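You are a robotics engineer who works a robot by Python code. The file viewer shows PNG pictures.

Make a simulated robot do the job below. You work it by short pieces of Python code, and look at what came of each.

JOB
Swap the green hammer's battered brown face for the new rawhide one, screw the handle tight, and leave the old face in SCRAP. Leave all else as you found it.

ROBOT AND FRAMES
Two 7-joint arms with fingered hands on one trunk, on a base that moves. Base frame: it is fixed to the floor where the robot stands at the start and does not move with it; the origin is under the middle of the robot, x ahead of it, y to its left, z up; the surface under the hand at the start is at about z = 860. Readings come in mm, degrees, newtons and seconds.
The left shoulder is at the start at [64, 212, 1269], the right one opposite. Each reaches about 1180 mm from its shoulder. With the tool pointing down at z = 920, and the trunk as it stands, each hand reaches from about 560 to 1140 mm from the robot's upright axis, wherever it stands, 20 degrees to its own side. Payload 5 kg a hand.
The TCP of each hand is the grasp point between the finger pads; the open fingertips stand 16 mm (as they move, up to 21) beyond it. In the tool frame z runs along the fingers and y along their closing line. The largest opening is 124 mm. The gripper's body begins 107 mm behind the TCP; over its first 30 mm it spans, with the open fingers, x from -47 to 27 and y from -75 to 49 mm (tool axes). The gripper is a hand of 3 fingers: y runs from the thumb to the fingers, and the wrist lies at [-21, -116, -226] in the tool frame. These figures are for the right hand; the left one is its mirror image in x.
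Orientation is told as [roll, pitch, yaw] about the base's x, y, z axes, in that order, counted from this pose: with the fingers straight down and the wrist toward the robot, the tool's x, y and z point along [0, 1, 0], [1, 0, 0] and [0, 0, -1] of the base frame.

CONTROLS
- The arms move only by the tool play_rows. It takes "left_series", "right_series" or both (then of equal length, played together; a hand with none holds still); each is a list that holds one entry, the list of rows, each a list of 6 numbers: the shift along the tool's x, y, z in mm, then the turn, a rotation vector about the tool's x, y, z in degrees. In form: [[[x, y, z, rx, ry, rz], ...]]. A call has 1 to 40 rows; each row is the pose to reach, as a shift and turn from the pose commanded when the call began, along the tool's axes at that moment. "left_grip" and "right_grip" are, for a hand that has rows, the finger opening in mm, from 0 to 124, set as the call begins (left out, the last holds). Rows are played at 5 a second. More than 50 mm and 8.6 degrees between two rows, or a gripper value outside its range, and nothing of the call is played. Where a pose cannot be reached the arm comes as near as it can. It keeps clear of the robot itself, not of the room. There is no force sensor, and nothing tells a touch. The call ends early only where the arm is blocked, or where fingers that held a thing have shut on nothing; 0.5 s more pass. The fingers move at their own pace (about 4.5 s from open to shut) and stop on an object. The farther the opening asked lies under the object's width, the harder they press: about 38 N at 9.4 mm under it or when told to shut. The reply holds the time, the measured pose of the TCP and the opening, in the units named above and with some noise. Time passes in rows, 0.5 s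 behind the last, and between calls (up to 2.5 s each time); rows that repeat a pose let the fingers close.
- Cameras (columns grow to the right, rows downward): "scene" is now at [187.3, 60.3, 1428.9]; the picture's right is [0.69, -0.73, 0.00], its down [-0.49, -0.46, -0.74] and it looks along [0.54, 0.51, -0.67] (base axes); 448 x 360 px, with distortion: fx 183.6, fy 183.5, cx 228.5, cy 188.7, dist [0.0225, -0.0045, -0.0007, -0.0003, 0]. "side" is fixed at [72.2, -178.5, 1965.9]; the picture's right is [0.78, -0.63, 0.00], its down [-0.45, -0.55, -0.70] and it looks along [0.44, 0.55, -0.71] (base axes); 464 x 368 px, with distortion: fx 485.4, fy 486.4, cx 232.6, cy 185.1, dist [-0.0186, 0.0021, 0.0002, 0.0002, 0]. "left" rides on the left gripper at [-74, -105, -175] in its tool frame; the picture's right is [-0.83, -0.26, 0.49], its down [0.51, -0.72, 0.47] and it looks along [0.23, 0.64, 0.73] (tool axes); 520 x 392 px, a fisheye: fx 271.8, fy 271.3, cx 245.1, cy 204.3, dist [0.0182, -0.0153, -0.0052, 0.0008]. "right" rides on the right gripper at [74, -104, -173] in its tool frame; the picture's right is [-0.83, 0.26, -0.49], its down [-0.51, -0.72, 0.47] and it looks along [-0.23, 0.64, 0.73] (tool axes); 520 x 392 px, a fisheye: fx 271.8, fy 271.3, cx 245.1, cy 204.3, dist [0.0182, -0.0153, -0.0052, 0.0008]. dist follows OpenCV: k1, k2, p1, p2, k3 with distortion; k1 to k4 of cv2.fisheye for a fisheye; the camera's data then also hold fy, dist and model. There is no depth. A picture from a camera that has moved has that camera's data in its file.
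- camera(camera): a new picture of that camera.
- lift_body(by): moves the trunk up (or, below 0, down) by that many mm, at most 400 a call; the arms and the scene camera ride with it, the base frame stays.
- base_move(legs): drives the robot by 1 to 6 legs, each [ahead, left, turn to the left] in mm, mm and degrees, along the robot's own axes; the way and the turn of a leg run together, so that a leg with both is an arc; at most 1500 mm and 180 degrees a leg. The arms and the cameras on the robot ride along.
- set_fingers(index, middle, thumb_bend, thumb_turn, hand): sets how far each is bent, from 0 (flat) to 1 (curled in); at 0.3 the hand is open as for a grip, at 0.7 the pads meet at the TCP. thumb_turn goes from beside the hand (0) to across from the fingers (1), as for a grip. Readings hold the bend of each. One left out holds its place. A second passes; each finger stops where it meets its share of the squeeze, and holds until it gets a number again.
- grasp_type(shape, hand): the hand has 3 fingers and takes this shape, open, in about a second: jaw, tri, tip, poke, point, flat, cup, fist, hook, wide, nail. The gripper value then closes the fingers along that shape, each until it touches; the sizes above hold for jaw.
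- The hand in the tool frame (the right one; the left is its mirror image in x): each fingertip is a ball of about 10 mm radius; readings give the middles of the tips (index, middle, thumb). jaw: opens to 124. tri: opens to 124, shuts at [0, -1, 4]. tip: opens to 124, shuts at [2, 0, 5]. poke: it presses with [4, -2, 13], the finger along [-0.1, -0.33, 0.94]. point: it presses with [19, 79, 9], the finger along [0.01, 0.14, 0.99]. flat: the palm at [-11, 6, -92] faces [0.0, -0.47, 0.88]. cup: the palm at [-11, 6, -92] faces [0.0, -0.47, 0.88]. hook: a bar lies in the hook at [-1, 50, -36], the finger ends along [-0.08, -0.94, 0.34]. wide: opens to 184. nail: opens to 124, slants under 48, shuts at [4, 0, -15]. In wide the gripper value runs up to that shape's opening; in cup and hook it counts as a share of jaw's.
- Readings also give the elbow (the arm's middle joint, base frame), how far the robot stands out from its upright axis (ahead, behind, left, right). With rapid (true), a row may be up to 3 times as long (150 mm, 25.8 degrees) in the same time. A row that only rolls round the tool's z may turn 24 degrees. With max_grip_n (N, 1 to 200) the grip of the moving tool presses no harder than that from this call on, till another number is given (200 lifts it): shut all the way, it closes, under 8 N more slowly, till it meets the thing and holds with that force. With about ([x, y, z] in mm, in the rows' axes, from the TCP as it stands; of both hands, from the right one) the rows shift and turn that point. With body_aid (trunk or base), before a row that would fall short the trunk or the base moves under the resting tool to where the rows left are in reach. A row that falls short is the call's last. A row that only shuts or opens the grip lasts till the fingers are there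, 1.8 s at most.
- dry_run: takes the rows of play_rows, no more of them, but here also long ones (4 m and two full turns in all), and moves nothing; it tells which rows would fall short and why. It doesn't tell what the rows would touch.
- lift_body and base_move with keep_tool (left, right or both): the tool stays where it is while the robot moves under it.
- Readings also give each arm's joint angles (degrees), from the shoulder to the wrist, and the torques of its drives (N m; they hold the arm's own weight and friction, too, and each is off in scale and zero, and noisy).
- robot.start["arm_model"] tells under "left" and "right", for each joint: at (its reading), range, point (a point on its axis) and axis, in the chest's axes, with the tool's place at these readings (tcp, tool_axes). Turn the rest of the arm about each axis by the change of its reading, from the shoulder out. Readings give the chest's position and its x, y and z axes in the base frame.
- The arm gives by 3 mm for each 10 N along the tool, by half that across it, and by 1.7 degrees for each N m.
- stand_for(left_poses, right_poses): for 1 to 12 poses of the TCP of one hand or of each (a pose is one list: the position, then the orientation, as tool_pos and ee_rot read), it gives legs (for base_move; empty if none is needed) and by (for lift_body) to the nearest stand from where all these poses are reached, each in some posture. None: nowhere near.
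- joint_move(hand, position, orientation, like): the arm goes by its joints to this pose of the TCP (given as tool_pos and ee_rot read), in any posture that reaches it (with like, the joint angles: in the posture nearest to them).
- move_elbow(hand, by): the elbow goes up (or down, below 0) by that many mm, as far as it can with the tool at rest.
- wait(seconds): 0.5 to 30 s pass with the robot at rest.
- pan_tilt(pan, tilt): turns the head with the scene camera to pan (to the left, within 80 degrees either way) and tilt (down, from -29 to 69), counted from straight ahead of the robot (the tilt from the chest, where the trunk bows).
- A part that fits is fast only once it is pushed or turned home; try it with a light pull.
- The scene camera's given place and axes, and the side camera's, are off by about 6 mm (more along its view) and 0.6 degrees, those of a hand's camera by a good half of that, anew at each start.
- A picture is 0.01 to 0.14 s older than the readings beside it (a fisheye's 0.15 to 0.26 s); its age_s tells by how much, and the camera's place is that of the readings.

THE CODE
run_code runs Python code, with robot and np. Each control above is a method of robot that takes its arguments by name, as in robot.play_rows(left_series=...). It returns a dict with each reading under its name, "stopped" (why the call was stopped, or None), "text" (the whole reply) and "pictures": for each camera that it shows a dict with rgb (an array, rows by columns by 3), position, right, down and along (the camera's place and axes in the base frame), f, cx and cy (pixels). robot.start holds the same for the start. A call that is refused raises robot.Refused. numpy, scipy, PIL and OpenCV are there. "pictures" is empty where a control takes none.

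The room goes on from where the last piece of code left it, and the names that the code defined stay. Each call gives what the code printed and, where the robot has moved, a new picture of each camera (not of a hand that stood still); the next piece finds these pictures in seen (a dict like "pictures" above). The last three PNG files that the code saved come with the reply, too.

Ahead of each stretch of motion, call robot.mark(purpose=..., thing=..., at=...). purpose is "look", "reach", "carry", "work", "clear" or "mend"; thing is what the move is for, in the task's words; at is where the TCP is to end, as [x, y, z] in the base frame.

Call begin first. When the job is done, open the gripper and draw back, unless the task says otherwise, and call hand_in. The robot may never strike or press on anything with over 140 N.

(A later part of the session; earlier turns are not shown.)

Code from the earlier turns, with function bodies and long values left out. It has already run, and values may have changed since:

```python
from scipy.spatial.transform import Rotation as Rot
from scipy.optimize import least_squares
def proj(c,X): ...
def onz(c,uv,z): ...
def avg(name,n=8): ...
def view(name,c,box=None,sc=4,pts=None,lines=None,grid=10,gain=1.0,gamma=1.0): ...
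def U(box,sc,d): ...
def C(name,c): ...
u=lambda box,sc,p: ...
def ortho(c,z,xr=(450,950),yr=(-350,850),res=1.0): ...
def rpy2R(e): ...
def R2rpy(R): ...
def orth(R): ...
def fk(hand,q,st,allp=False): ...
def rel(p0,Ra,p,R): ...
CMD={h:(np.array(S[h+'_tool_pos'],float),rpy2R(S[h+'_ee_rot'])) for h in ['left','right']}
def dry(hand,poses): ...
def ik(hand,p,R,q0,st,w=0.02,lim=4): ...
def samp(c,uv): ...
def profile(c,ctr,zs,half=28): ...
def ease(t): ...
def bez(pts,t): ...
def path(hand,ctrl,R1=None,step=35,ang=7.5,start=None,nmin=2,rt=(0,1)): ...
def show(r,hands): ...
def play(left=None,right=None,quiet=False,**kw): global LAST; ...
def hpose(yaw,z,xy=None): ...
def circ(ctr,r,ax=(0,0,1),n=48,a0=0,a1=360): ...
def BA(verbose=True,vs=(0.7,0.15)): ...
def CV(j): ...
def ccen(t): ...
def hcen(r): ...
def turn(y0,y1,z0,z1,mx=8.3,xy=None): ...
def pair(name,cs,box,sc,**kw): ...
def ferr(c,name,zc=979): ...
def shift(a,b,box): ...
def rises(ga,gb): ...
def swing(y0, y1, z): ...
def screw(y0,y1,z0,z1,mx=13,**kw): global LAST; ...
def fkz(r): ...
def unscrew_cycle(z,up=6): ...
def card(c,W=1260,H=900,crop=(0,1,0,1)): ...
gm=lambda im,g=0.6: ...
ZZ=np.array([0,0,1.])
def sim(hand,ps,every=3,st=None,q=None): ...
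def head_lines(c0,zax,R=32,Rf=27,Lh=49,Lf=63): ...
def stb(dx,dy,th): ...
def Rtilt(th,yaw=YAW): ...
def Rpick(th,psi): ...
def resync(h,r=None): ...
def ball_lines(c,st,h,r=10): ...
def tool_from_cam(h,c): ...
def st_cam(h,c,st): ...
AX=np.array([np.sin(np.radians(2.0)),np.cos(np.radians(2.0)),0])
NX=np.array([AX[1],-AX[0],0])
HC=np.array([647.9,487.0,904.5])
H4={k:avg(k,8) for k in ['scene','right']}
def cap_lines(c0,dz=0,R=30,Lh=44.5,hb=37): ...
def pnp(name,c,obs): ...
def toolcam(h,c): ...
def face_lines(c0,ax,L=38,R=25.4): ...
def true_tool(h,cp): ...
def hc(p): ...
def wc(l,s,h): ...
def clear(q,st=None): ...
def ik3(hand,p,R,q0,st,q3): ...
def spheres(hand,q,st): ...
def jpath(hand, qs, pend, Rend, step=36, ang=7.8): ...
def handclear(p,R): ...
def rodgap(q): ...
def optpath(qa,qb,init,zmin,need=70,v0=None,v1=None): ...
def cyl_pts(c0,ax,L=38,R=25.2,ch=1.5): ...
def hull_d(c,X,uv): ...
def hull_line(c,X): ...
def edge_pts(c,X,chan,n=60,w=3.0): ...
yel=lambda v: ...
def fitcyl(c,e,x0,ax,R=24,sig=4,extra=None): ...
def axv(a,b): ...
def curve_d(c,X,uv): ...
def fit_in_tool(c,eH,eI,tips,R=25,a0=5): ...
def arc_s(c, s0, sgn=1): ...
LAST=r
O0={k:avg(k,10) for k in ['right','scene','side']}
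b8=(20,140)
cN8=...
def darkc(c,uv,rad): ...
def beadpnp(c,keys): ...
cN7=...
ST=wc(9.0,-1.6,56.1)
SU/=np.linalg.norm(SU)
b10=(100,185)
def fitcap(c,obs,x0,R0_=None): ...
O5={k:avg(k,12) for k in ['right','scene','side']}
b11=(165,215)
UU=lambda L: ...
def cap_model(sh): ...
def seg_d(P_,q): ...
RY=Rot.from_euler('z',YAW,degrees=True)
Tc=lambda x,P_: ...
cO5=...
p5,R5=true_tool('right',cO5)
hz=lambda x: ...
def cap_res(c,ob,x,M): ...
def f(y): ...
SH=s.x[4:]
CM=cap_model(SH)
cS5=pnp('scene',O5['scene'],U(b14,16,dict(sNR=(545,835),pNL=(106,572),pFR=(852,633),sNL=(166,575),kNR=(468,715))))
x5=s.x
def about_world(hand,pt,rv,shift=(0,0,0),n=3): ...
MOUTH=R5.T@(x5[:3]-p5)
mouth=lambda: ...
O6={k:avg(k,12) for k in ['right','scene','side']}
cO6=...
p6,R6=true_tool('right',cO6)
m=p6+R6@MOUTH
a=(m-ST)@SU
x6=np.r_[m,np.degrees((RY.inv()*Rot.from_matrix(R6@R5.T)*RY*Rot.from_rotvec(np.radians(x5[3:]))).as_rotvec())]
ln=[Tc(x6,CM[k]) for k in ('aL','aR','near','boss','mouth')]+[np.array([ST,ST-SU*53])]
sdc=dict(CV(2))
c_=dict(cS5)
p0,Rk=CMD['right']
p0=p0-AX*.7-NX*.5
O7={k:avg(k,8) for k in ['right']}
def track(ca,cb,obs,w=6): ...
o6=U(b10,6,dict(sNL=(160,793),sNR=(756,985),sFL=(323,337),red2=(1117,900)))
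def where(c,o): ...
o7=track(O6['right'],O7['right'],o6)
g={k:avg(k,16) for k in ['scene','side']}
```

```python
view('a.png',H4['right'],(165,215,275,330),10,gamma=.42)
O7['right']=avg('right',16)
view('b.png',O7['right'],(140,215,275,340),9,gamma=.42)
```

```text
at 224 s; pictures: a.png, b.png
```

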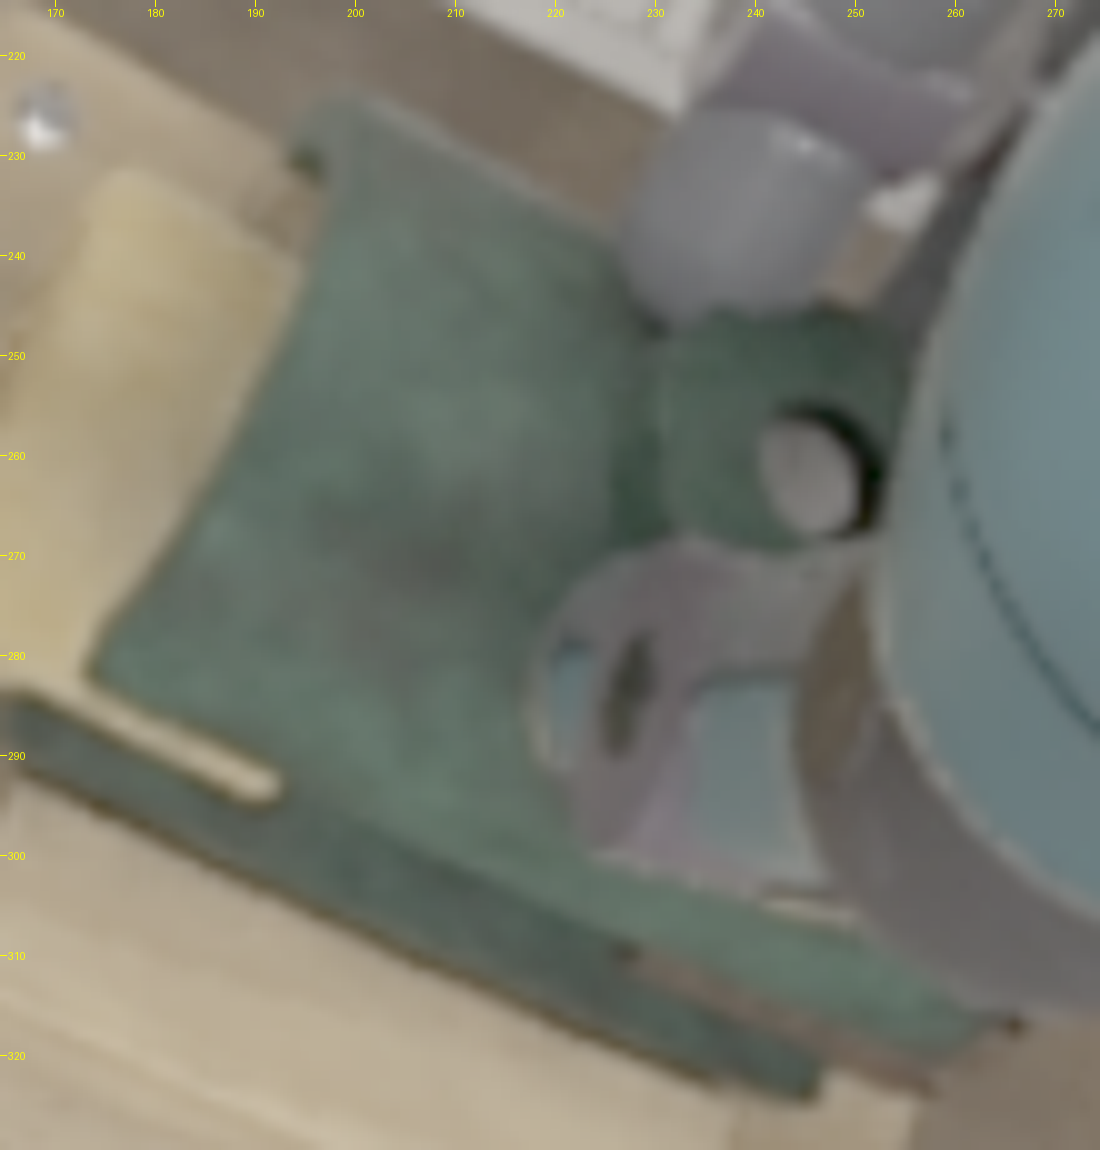

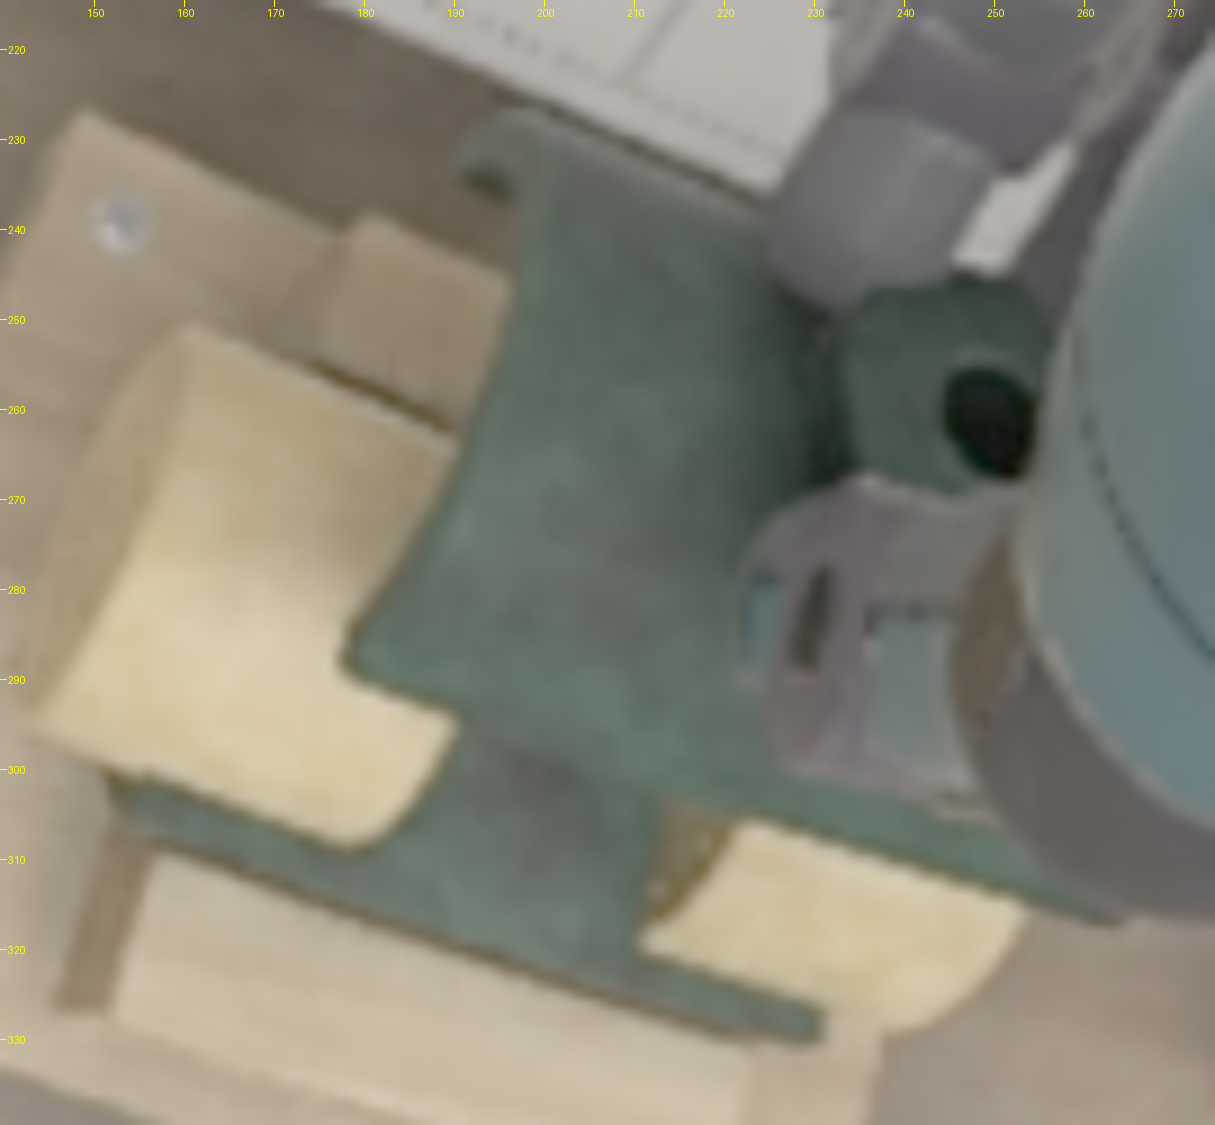

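```python
ob4=dict(NL=UU([(80,679)]),NR=UU([(940,1062)]),FL=UU([(281,155)]),hole=UU([(820,469)]),arc=UU([(130,588),(197,490),(258,390),(304,290),(325,210)]),near=UU([(180,727),(275,772),(640,940),(800,1006)]),far=UU([(420,125),(520,183),(605,232)]),boss=UU([(657,440),(664,510),(666,360),(800,303)]))
U7=lambda L:[u((140,215),9,q) for q in L]
ob7=dict(NL=U7([(335,672)]),FL=U7([(452,172)]),hole=U7([(995,415)]),arc=U7([(390,575),(440,490),(482,390),(510,300),(521,230)]),near=U7([(450,711),(745,816),(900,866),(1025,905)]),far=U7([(590,130),(680,169),(755,202)]),boss=U7([(851,400),(862,460),(853,330),(975,268)]))
o4=U((120-180,170),4,dict(sFL=(917,226),sNL=(770,524),sNR=(1205,715))); o4['red2']=darkc(H4['right'],(309,341),7); o4['red1']=darkc(H4['right'],(285,384),5)
c4=pnp('right',H4['right'],o4); c7=pnp('right',O7['right'],o7)
for sh in (SH,np.array([44.5,30,25.4,35,0,16.5]),np.array([44.5,29.5,25,34,1,16.5])):
    M=cap_model(sh); print(sh)
    def rob(c,ob,x0,con):
        s=least_squares(lambda x:np.r_[cap_res(c,ob,x,M),con(x)],x0); return s.x,np.sqrt(np.mean(s.fun**2))*.4
    p_,R_=true_tool('right',c7); xa,e=rob(c7,ob7,np.r_[ST,0,9,0.],lambda x:[(x[2]-ST[2]+.3)/.1]); zt=(R_.T@(Tc(xa,M['hole'])[0]-p_))[2]
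    print(' now',hc(xa[:3]),xa[3:],round(e,2),'hole z in tool',zt.round(1))
    p_,R_=true_tool('right',c4); xb,e=rob(c4,ob4,np.r_[wc(0,0,28),0,1,0.],lambda x:[((R_.T@(Tc(x,M['hole'])[0]-p_))[2]-zt-1.5)/.3])
    print(' H4 mouth',hc(xb[:3]),'top',hc(Tc(xb,M['hole'])[0]),xb[3:],round(e,2))
print('stud top in H4',hc(onz(c4,u(b11,10,(795,487)),ST[2])))
for z in (905,907,909):
    print(z,'H4 rim',[hc(onz(c4,q,z))[:2] for q in UU([(818,1104),(825,1068)])],'now',[hc(onz(c7,q,z+3))[:2] for q in U7([(815,1047),(825,1012)])],'N8',[hc(onz(cN8,u(b8,5,q),z+3))[:2] for q in ((755,716),(770,686))])
```

```text
Traceback (most recent call last):
  File "code94", line 5, in <module>
    o4=U((120-180,170),4,dict(sFL=(917,226),sNL=(770,524),sNR=(1205,715))); o4['red2']=darkc(H4['right'],(309,341),7); o4['red1']=darkc(H4['right'],(285,384),5)
                                                                                                                                  ~~~~~^^^^^^^^^^^^^^^^^^^^^^^^^
  File "code83", line 6, in darkc
    m=np.hypot(xs-uv[0],ys-uv[1])<=rad; v=img[ys,xs]; th=(np.percentile(v[m],85)+v[m].min())/2
                                          ~~~^^^^^^^
IndexError: index 392 is out of bounds for axis 0 with size 392
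at 224 s; pictures: none, as the robot has not moved
```

```python
c4=pnp('right',H4['right'],o4); c7=pnp('right',O7['right'],o7)
def rob(c,ob,x0,con):
    s=least_squares(lambda x:np.r_[cap_res(c,ob,x,M),con(x)],x0); return s.x,np.sqrt(np.mean(s.fun**2))*.4
for sh in (SH,np.array([44.5,30,25.4,35,0,16.5]),np.array([44.5,29.5,25,34,1,16.5])):
    M=cap_model(sh); print(sh)
    p_,R_=true_tool('right',c7); xa,e=rob(c7,ob7,np.r_[ST,0,9,0.],lambda x:[(x[2]-ST[2]+.3)/.1]); zt=(R_.T@(Tc(xa,M['hole'])[0]-p_))[2]
    print(' now',hc(xa[:3]),xa[3:],round(e,2),'hole z in tool',zt.round(1))
    p_,R_=true_tool('right',c4); xb,e=rob(c4,ob4,np.r_[wc(0,0,28),0,1,0.],lambda x:[((R_.T@(Tc(x,M['hole'])[0]-p_))[2]-zt-1.5)/.3])
    print(' H4 mouth',hc(xb[:3]),'top',hc(Tc(xb,M['hole'])[0]),xb[3:],round(e,2))
print('stud top in H4',hc(onz(c4,u(b11,10,(795,487)),ST[2])))
for z in (905,907,909):
    print(z,'H4 rim',[hc(onz(c4,q,z))[:2] for q in UU([(818,1104),(825,1068)])],'now',[hc(onz(c7,q,z+3))[:2] for q in U7([(815,1047),(825,1012)])],'N8',[hc(onz(cN8,u(b8,5,q),z+3))[:2] for q in ((755,716),(770,686))])
```

```text
pnp [ 1.    1.6   1.32 -0.05  0.02  0.11] rms 0.1905002666620466
pnp [0.03 0.67 1.39 0.05 0.05 0.  ] rms 0.19856061852781065
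[44.56 29.11 24.86 36.59 -2.4  16.92]
 now [ 8.83 -1.66 55.85] [-1.36 10.87  0.48] 0.7 hole z in tool 3.9
 H4 mouth [-1.17  0.53 24.55] top [ 2.01  2.03 60.98] [2.42 4.94 1.44] 0.48
[44.5 30.  25.4 35.   0.  16.5]
 now [ 9.34 -1.38 55.85] [-1.19 12.17  0.42] 0.77 hole z in tool 5.6
 H4 mouth [-0.57  0.58 24.42] top [ 3.22  2.2  59.18] [2.75 6.2  1.57] 0.53
[44.5 29.5 25.  34.   1.  16.5]
 now [ 9.52 -1.84 55.91] [ 0.27 11.68  0.77] 1.11 hole z in tool 6.5
 H4 mouth [-0.74  0.33 25.11] top [ 2.8   2.4  58.86] [3.59 5.92 1.72] 0.77
stud top in H4 [ 2.22  1.78 56.1 ]
905 H4 rim [array([-29.61,  47.18]), array([-25.7 ,  46.85])] now [array([-30.56,  44.71]), array([-25.89,  45.04])] N8 [array([-30.36,  43.52]), array([-24.1,  43.8])]
907 H4 rim [array([-30.23,  46.16]), array([-26.36,  45.84])] now [array([-30.88,  43.53]), array([-26.25,  43.86])] N8 [array([-31.01,  43.33]), array([-24.81,  43.61])]
909 H4 rim [array([-30.86,  45.15]), array([-27.01,  44.83])] now [array([-31.2 ,  42.35]), array([-26.6 ,  42.68])] N8 [array([-31.67,  43.14]), array([-25.52,  43.42])]
at 224 s; pictures: none, as the robot has not moved
```

```python
p0,Rk=CMD['right']; sft=-NX*2.2+AX*.7
r=play(right=[(p0+ZZ*4,Rk),(p0+ZZ*6+sft*.5,Rk),(p0+ZZ*5.5+sft,Rk),(p0+ZZ*3.5+sft,Rk),(p0+ZZ*1.5+sft,Rk),(p0+sft,Rk)])
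O8=avg('right',10); o8=track(O7['right'],O8,o7); where(O8,o8)
pair('b.png',[O7['right'],O8],(110,205,280,365),4.2,gamma=.5)
```

```text
right pos [660.8, 495.2, 993.3] cmd [658.4 495.3 995.9] rot [-5.7, 2.6, -8.7] cmd [-5.7  2.7 -8.3] w 22.6
  tips [[9.9, 16.2, 3.8], [-16.2, 21.2, 3.8], [-0.8, -22.2, 1.5]] bend [0.67, 0.63, 0.6, 1.0] 
  q [111.3, -16.4, -92.2, 72.4, 53.9, -97.1, 94.1] tau [44.75, -3.92, 19.83, 0.45, -1.81, -0.21, 0.19] elbow [513.4, 69.8, 1244.6]
t 226.1 stopped None chest [46.9, 114.8, 1277.1]
pnp [ 4.27  0.86 -2.61  0.2  -0.17  0.71] rms 0.7672745901435334
tcp [ 11.76 -10.02  94.44] mouth [ 5.91 -1.22 54.73] cmd-true [-1.57 -1.26 -3.  ]
at 226 s; pictures: scene, right, side, b.png
```

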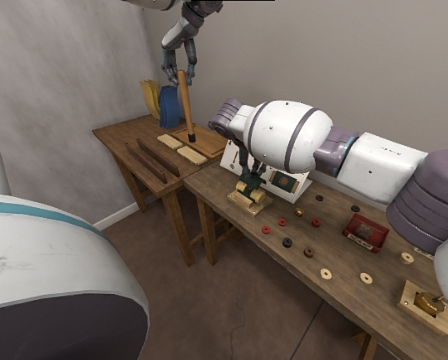

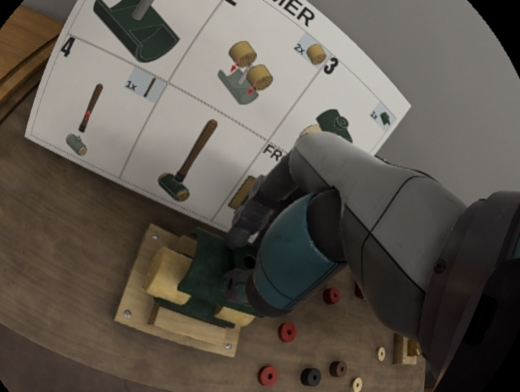

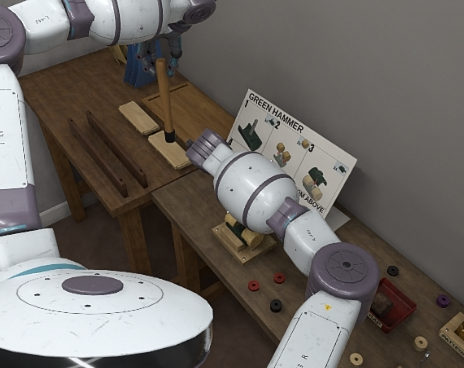

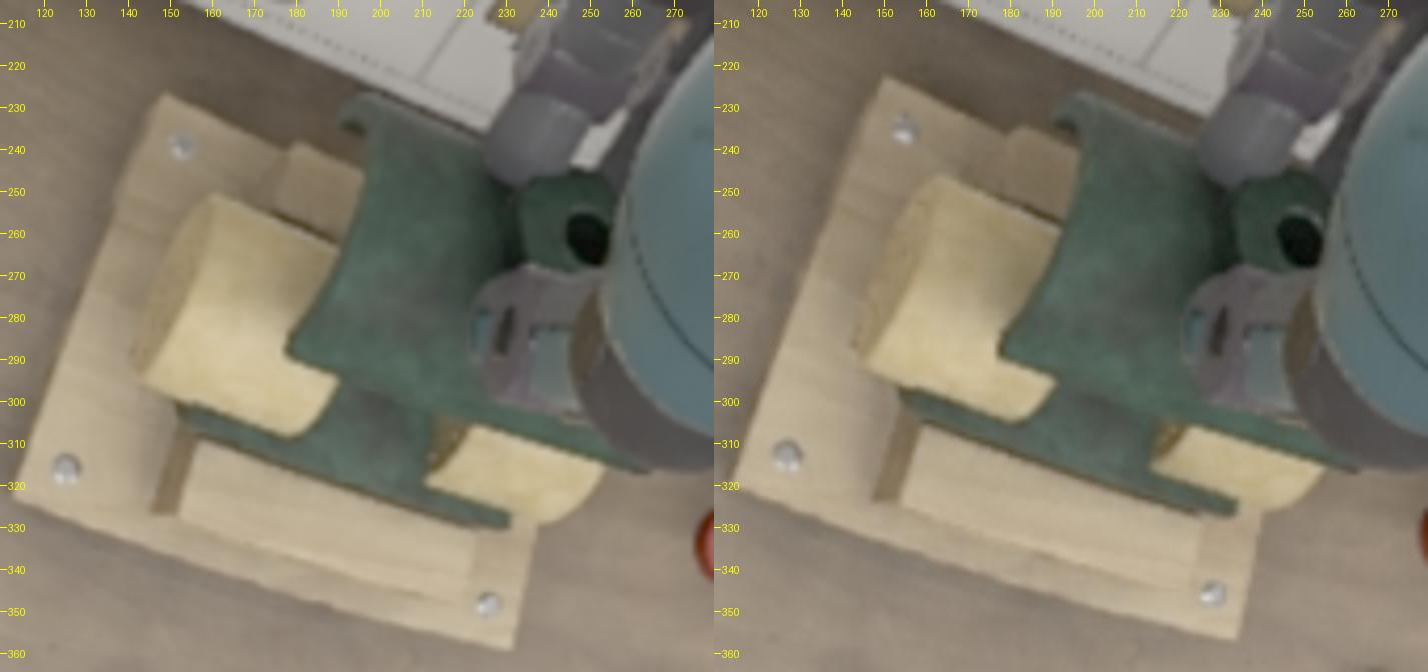

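```python
import inspect
print(CMD['right'][0], R2rpy(CMD['right'][1]), SU, ST, HC, AX, NX)
print(LAST.keys() if hasattr(LAST,'keys') else LAST)
```

```text
[658.44 495.34 995.94] [-5.73  2.7  -8.3 ] [0.16 0.01 0.99] [656.95 488.28 960.6 ] [647.9 487.  904.5] [0.03 1.   0.  ] [ 1.   -0.03  0.  ]
dict_keys(['stopped', 'text', 'time_s', 'left_tool_pos', 'left_ee_rot', 'left_width', 'left_shape', 'left_bend', 'left_fingertips', 'left_joint angles', 'left_joint torques', 'left_elbow', 'right_tool_pos', 'right_ee_rot', 'right_width', 'right_shape', 'right_bend', 'right_fingertips', 'right_joint angles', 'right_joint torques', 'right_elbow', "right joints allow a turn about the tool's z of", 'trunk travel left (down, up)', 'robot x, y, heading', 'stands out', 'chest position', 'chest axes', 'head pan, tilt', 'pictures'])
at 226 s; pictures: none, as the robot has not moved
```

```python
s=avg('side',6); sc_=avg('scene',6); rc=avg('right',3)
view('a.png',s,(205,165,285,255),9)
u_=proj(C('scene',sc_),[HC])[0]; print(u_)
view('b.png',sc_,(u_[0]-40,u_[1]-55,u_[0]+40,u_[1]+25),10)
view('c.png',rc,None,2,grid=50)
print(LAST['text'])
```

```text
[249.77 191.94]
time_s: 226.1
left_tool_pos: [635.3, 813.3, 1265.6]
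left_ee_rot: [-0.2, 0.0, 115.0]
left_width: 20.8
left_shape: jaw
left_bend: [0.62, 0.62, 0.64, 1.0]
left_fingertips: [[-7.9, 21.8, 5.1], [16.4, 21.8, 5.4], [0.5, -19.1, 2.7]]
left_joint angles: [-0.1, 128.6, 14.6, 82.4, 94.0, -99.4, 117.8]
left_joint torques: [29.27, 32.42, 14.38, -11.46, -1.48, -0.62, 0.21]
left_elbow: [221.7, 693.6, 1531.5]
right_tool_pos: [660.8, 495.2, 993.3]
right_ee_rot: [-5.7, 2.6, -8.7]
right_width: 22.6
right_shape: jaw
right_bend: [0.67, 0.63, 0.6, 1.0]
right_fingertips: [[9.9, 16.2, 3.8], [-16.2, 21.2, 3.8], [-0.8, -22.2, 1.5]]
right_joint angles: [111.3, -16.4, -92.2, 72.4, 53.9, -97.1, 94.1]
right_joint torques: [44.75, -3.92, 19.83, 0.45, -1.81, -0.21, 0.19]
right_elbow: [513.4, 69.8, 1244.6]
right joints allow a turn about the tool's z of: [20.0, -150.0]
trunk travel left (down, up): [-462.0, 102.0]
robot x, y, heading: [-3.3, 114.3, 0.2]
stands out: [771.0, 260.0, 763.0, 293.0]
chest position: [46.9, 114.8, 1277.1]
chest axes: [[0.91, 0.0, -0.4146], [-0.0002, 1.0, -0.0005], [0.4146, 0.0005, 0.91]]
head pan, tilt: [43.3, 42.1]
at 226 s; pictures: a.png, b.png, c.png
```

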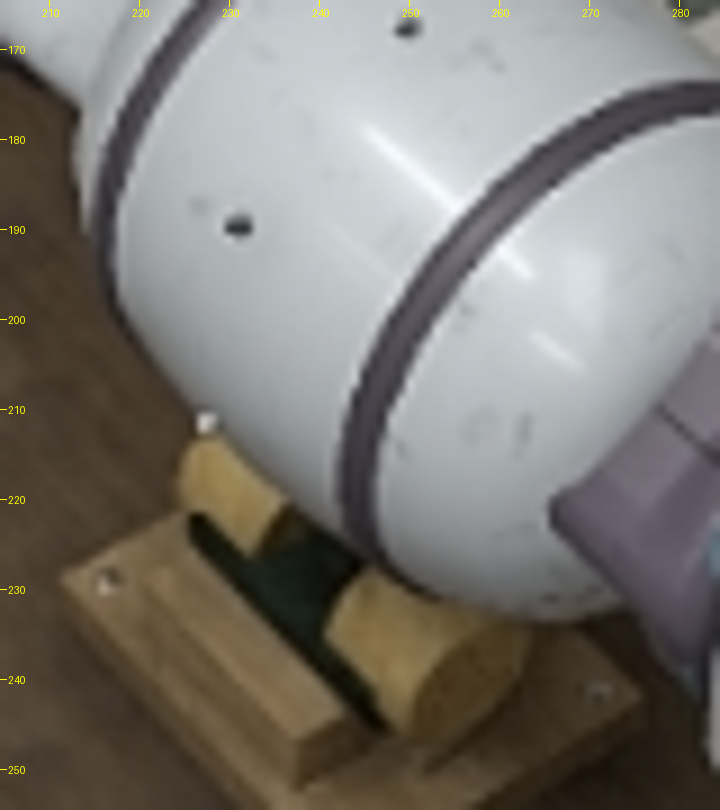

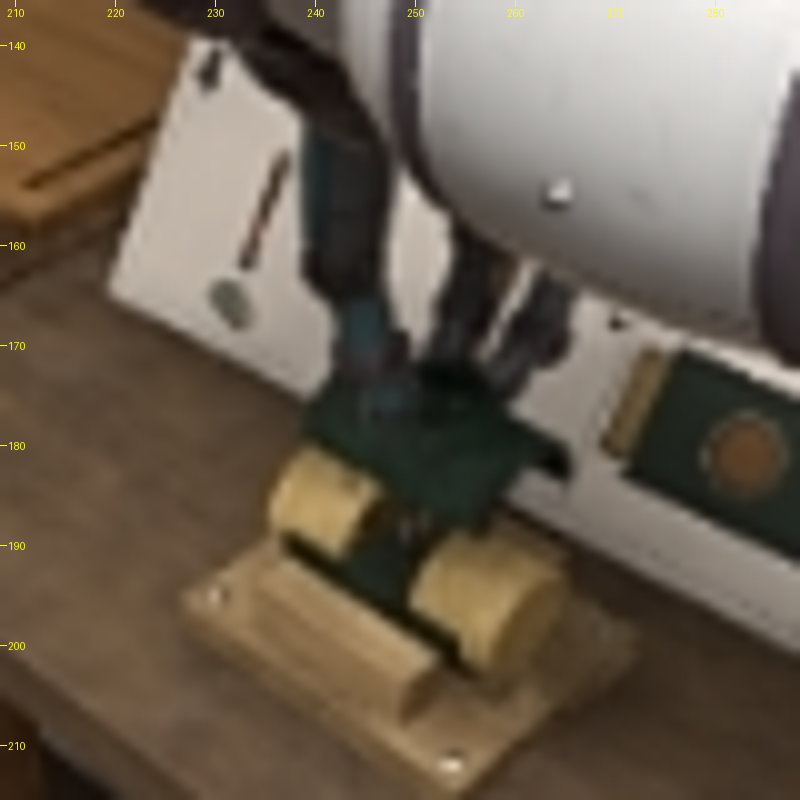

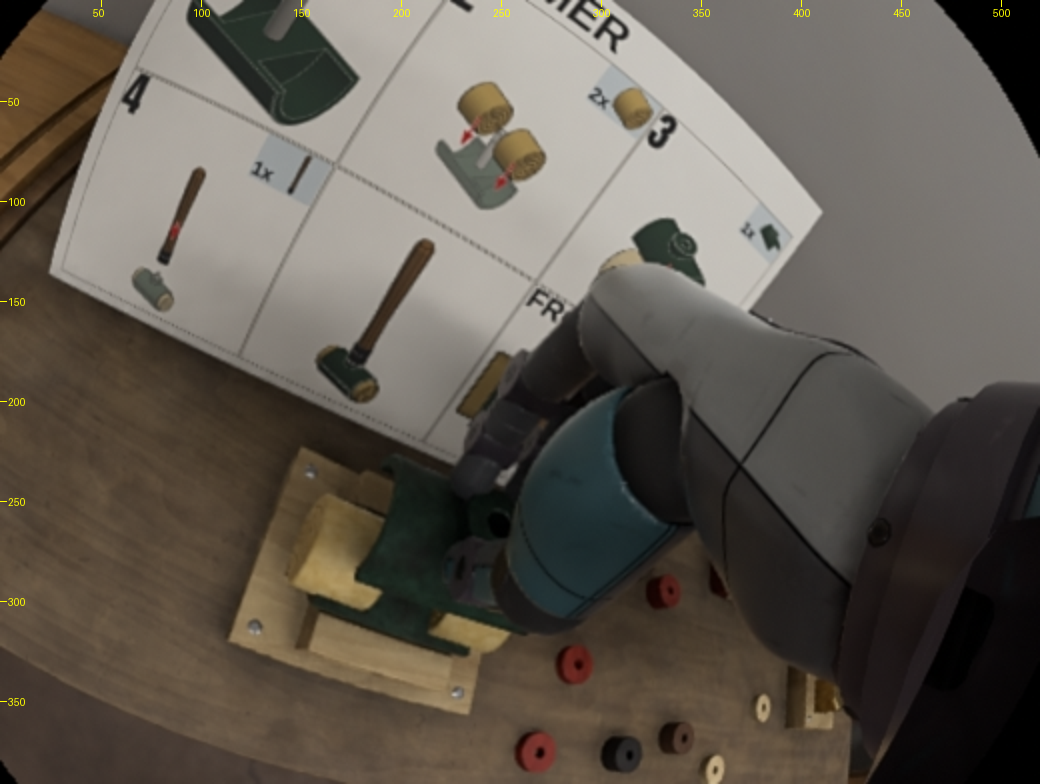

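```python
p0,R0=CMD['right']
robot.mark(purpose="carry",thing="upper half of the green hammer's head",at=[float(x) for x in p0-47*SU])
def slide(d,n=4):
    p0,R0=CMD['right']
    r=play(right=[(p0-SU*d*ease(i/n),R0) for i in range(1,n+1)],quiet=True)
    e=np.array(r['right_tool_pos'])-CMD['right'][0]
    print('cmd',CMD['right'][0],'read',r['right_tool_pos'],'err',e,r['right_ee_rot'],r['right_width'],r['right_joint torques'],r['stopped'])
    return r,e
r,e=slide(12,4)
if e[2]<-0.5:
    r,e=slide(14,4)
sc_=avg('scene',4); rc=avg('right',3)
view('b.png',sc_,(210,145,290,220),10)
view('c.png',rc,(100,180,320,380),4,grid=20,gamma=0.7)
```

```text
cmd [656.51 495.18 984.09] read [657.9, 495.8, 982.1] err [ 1.39  0.62 -1.99] [-5.7, 2.6, -8.7] 22.6 [44.02, -4.69, 21.64, 0.94, -1.91, -0.08, 0.15] None
cmd [654.27 494.99 970.28] read [655.9, 496.6, 968.9] err [ 1.63  1.61 -1.38] [-5.7, 2.6, -8.7] 22.6 [44.25, -6.07, 21.35, 1.81, -1.39, -0.04, 0.05] None
at 228 s; pictures: scene, right, side, b.png, c.png
```

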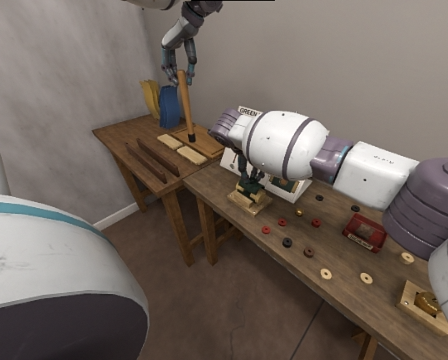

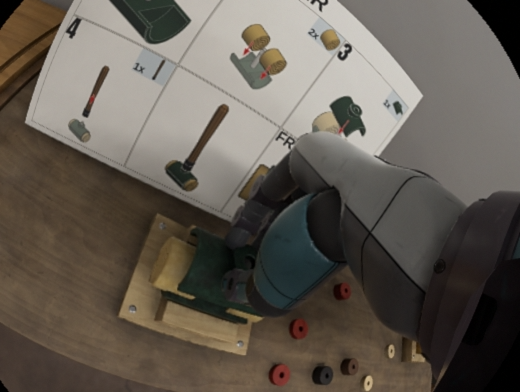

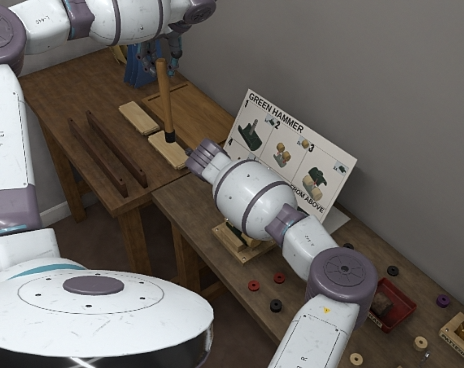

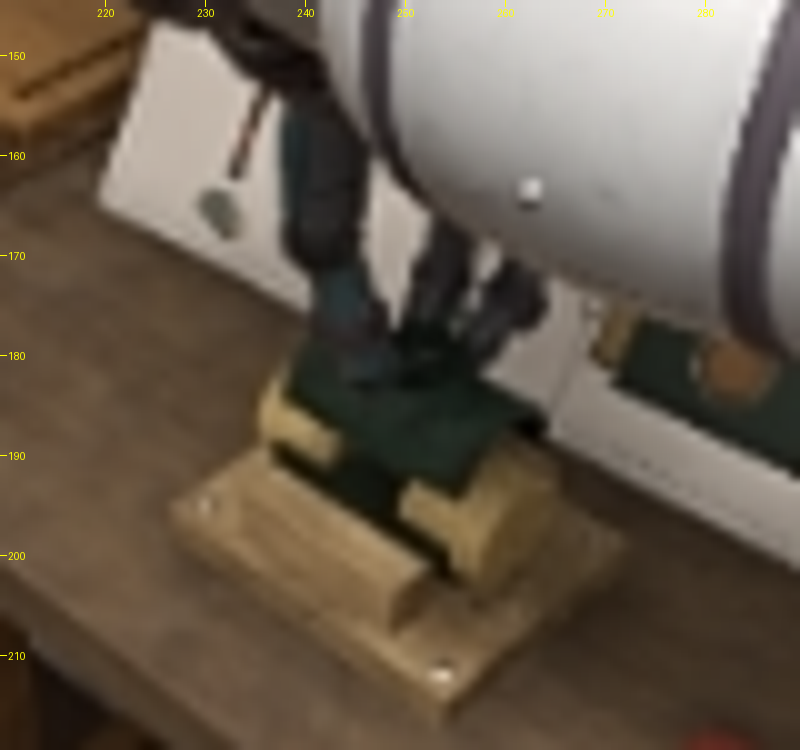

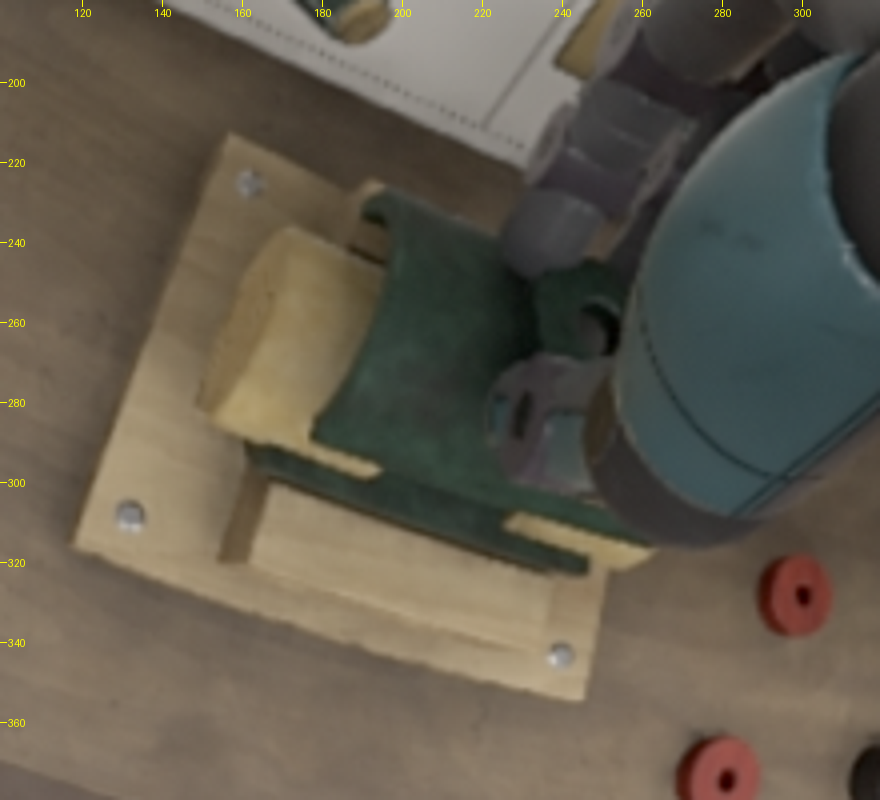

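```python
def slide_roll(d,ang,n=6):
    global SU
    p0,R0=CMD['right']; out=[]
    for i in range(1,n+1):
        t=ease(i/n); Q=Rot.from_rotvec(np.radians(ang*t)*AX).as_matrix()
        out.append((HC+Q@(p0-SU*d*t-HC),Q@R0))
    r=play(right=out,quiet=True); SU=Q@SU
    e=np.array(r['right_tool_pos'])-CMD['right'][0]
    print('cmd',CMD['right'][0],R2rpy(CMD['right'][1]),'read',r['right_tool_pos'],'err',e,r['right_ee_rot'],r['right_width'],r['right_joint torques'],r['stopped'],SU)
    return r,e
SU0=SU.copy()
r,e=slide_roll(12,-8.0,7)
sc_=avg('scene',4); rc=avg('right',3); s=avg('side',4)
view('a.png',s,(205,185,285,265),9)
view('b.png',sc_,(210,145,290,220),10)
view('c.png',rc,(100,180,320,380),4,grid=20,gamma=0.7)
```

```text
cmd [644.81 495.1  958.49] [-0.28 -8.    0.02] read [646.6, 496.3, 955.8] err [ 1.79  1.2  -2.69] [-4.6, -5.3, -8.5] 22.5 [43.5, -7.94, 20.4, 2.76, -1.83, -0.4, 0.11] None [0.02 0.02 1.  ]
at 230 s; pictures: scene, right, side, a.png, b.png, c.png
```

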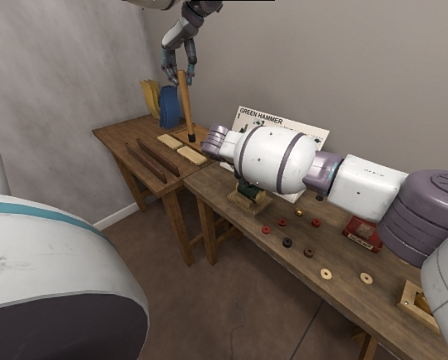

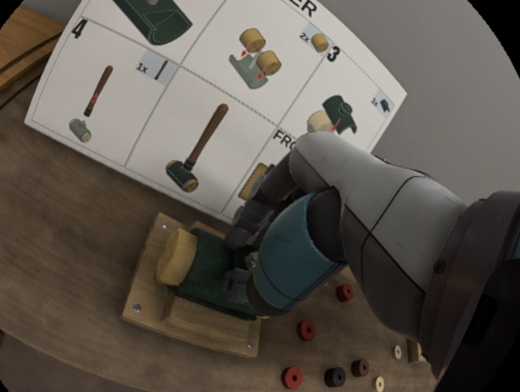

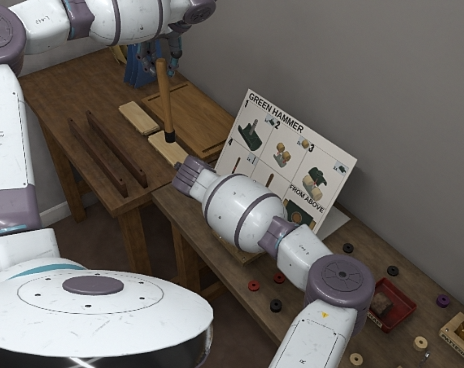

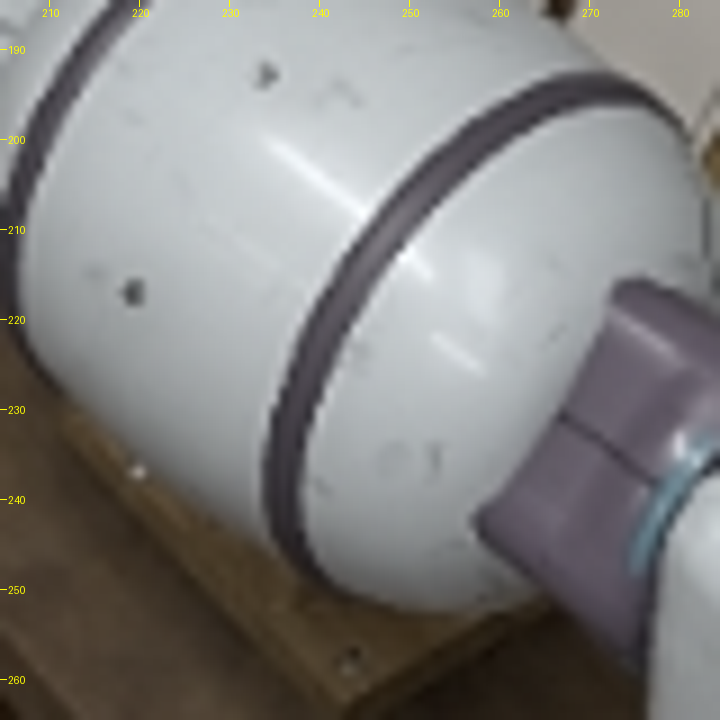

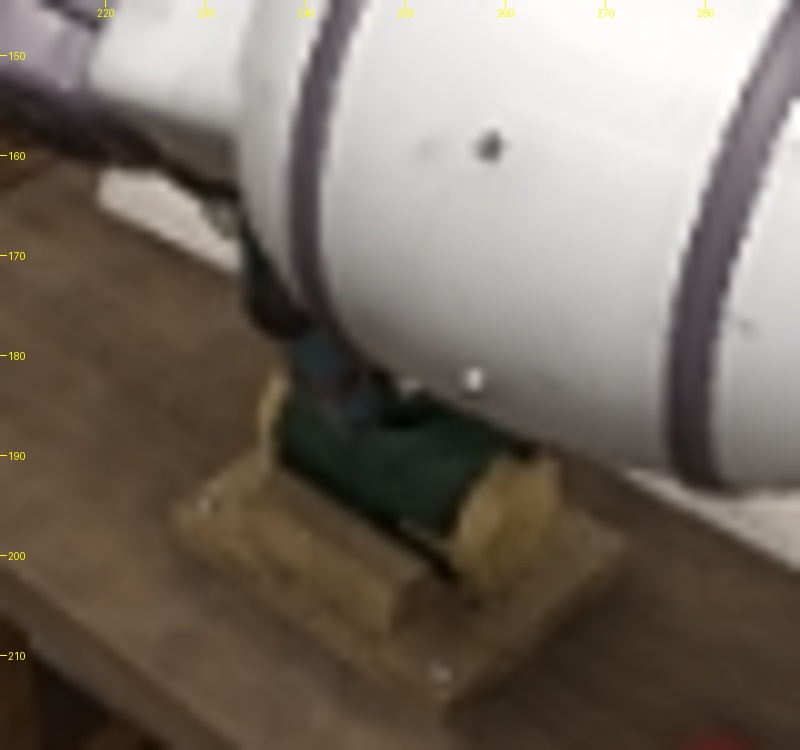

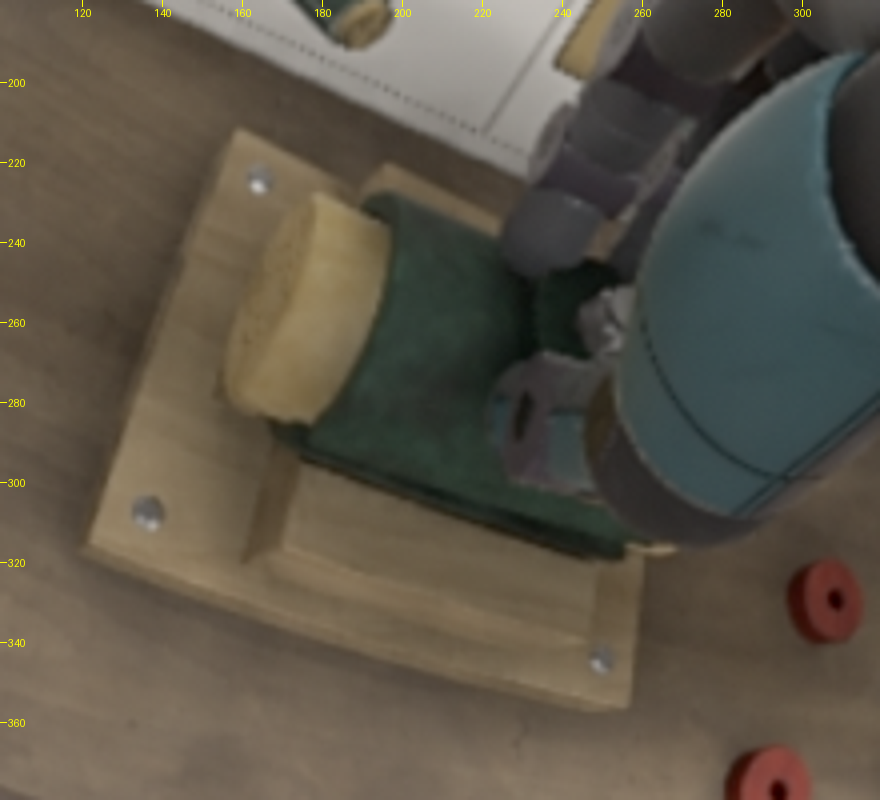

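```python
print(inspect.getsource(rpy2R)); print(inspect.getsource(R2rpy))
R0=np.array([[0,1,0],[1,0,0],[0,0,-1]],float).T
print(R2rpy(CMD['right'][1]), R2rpy(CMD['left'][1]))
import re
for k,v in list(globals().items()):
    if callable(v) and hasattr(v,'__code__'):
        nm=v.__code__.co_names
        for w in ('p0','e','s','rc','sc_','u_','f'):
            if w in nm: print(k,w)
```

```text
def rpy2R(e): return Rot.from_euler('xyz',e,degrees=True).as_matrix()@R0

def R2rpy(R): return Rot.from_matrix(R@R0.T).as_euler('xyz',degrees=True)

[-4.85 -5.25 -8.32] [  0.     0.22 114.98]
at 230 s; pictures: none, as the robot has not moved
```

```python
r,e=slide(13,5)
sc_=avg('scene',4); rc=avg('right',3)
view('b.png',sc_,(210,145,290,220),10)
view('c.png',rc,(100,180,320,380),4,grid=20,gamma=0.7)
```

```text
cmd [644.54 494.86 945.49] read [646.0, 497.2, 950.3] err [1.46 2.34 4.81] [-4.5, -5.7, -8.7] 22.0 [35.25, -8.73, 16.95, 3.3, 0.02, 0.33, -0.15] None
at 231 s; pictures: scene, right, side, b.png, c.png
```

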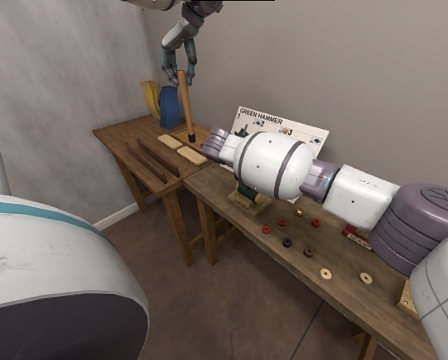

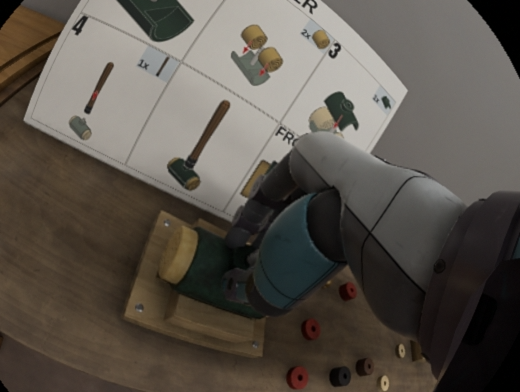

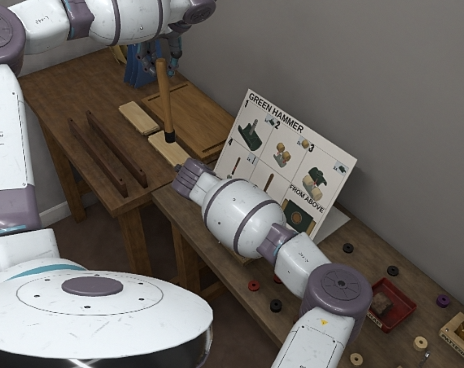

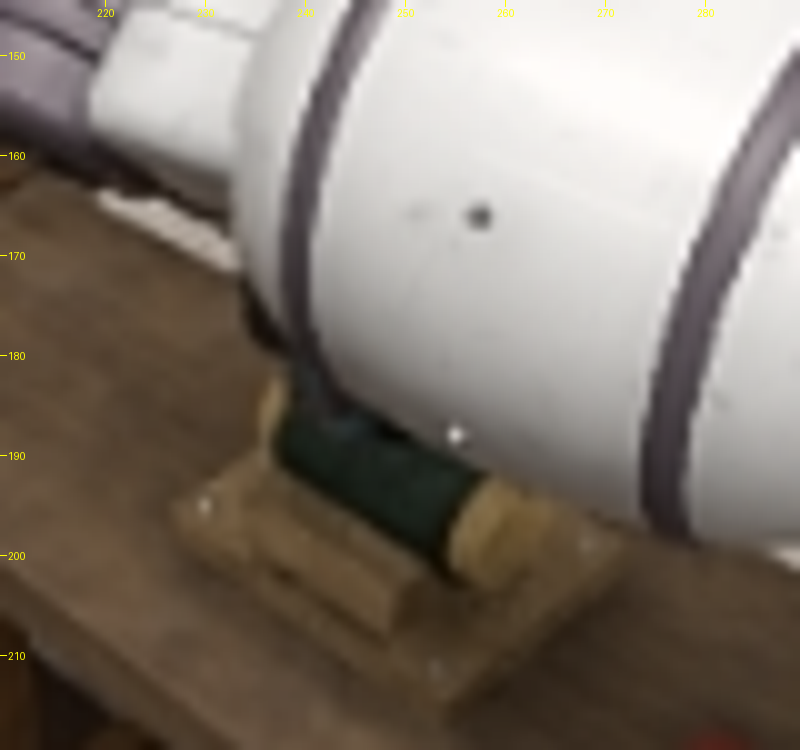

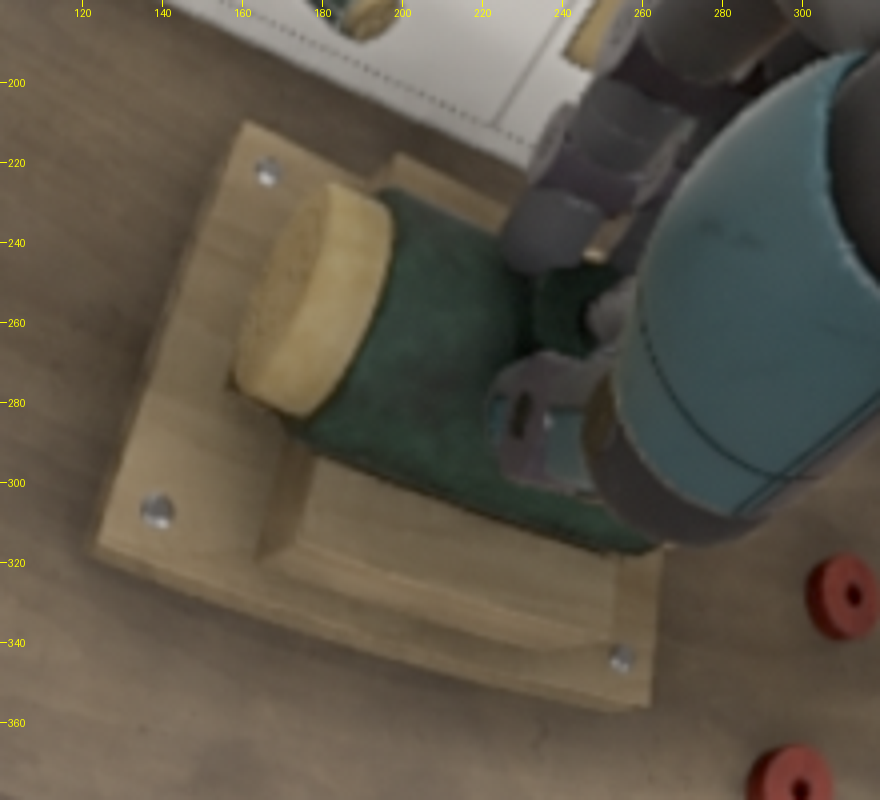

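```python
pr_,Rr_=CMD['right']
goal=np.array([650,170,1020.])
sv=CMD['right']
CMD['right']=(pr_+[0,0,7],Rr_)
ps=path('right',[pr_+[0,0,45],pr_+[0,-20,75],np.array([648,380,1030.]),goal],rpy2R([0,0,0]))
print(len(ps)); 
for p_,R_ in ps: print(p_,R2rpy(R_))
CMD['right']=sv
print(dry('right',ps))
```

```text
19
[644.54 494.78 956.39] [-4.74 -5.11 -8.11]
[644.54 494.37 961.52] [-4.58 -4.91 -7.83]
[644.55 493.34 967.63] [-4.39 -4.68 -7.48]
[644.58 491.29 974.43] [-4.16 -4.41 -7.08]
[644.64 487.72 981.61] [-3.91 -4.1  -6.62]
[644.76 482.09 988.89] [-3.63 -3.78 -6.13]
[644.94 473.83 995.97] [-3.33 -3.43 -5.61]
[ 645.2   462.39 1002.57] [-3.01 -3.08 -5.06]
[ 645.54  447.33 1008.46] [-2.69 -2.72 -4.5 ]
[ 645.96  428.36 1013.47] [-2.35 -2.36 -3.93]
[ 646.46  405.4  1017.47] [-2.02 -2.01 -3.36]
[ 647.    378.67 1020.41] [-1.69 -1.66 -2.81]
[ 647.56  348.69 1022.31] [-1.37 -1.34 -2.27]
[ 648.12  316.34 1023.25] [-1.07 -1.03 -1.77]
[ 648.64  282.8  1023.37] [-0.79 -0.76 -1.3 ]
[ 649.1   249.59 1022.88] [-0.54 -0.51 -0.88]
[ 649.49  218.44 1021.99] [-0.32 -0.3  -0.52]
[ 649.79  191.27 1020.96] [-0.13 -0.13 -0.22]
[ 650.  170. 1020.] [-0.  0.  0.]
{'stopped': None, 'text': 'every row is in reach\nright fingertips at the last pose, as now bent (base frame): [[665.0, 180.0, 1013.0], [670.0, 155.0, 1012.0], [627.0, 170.0, 1015.0]]', 'every row is in reach': '', 'right fingertips at the last pose, as now bent (base frame)': [[665.0, 180.0, 1013.0], [670.0, 155.0, 1012.0], [627.0, 170.0, 1015.0]], 'pictures': {}}
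at 231 s; pictures: scene, side
```

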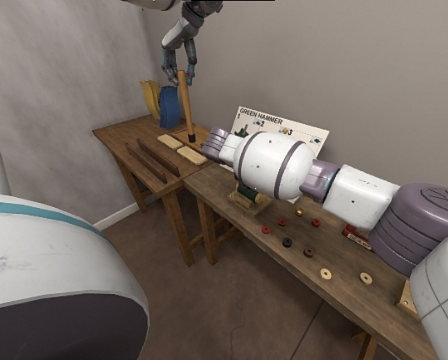

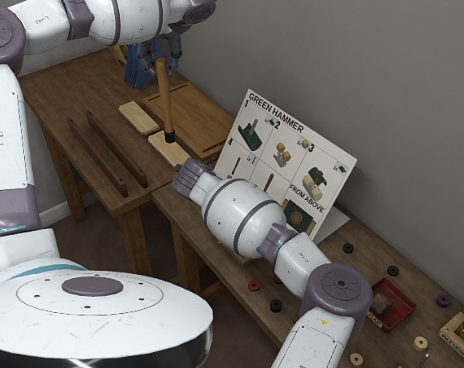

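```python
goal=np.array([680,275,1000.]); Rg_=rpy2R([0,0,38])
sv=CMD['right']
CMD['right']=(pr_+[0,0,7],Rr_)
ps=path('right',[pr_+[0,0,50],pr_+[0,-15,75],np.array([655,400,1025.]),goal],Rg_,rt=(0.3,1))
CMD['right']=sv
print(len(ps)); 
for p_,R_ in ps: print(p_,R2rpy(R_))
print(dry('right',ps)['text'])
```

```text
12
[644.54 494.66 960.04] [-4.85 -5.25 -8.32]
[644.59 493.49 970.26] [-4.85 -5.25 -8.32]
[644.83 490.13 981.68] [-4.85 -5.25 -8.32]
[645.5  483.03 992.88] [-4.85 -5.25 -8.32]
[ 646.91  470.61 1002.6 ] [-4.48 -4.36 -2.22]
[ 649.37  451.78 1009.84] [-3.93 -3.37  4.89]
[ 653.05  426.37 1014.  ] [-3.26 -2.46 12.  ]
[ 657.95  395.42 1014.94] [-2.51 -1.67 18.85]
[ 663.77  361.23 1012.98] [-1.75 -1.03 25.15]
[ 669.94  327.11 1008.97] [-1.03 -0.54 30.63]
[ 675.66  297.01 1004.16] [-0.43 -0.2  35.  ]
[ 680.  275. 1000.] [ 0.  0. 38.]
every row is in reach
right fingertips at the last pose, as now bent (base frame): [[687.0, 293.0, 994.0], [706.0, 276.0, 993.0], [663.0, 262.0, 996.0]]
at 231 s; pictures: scene, side
```

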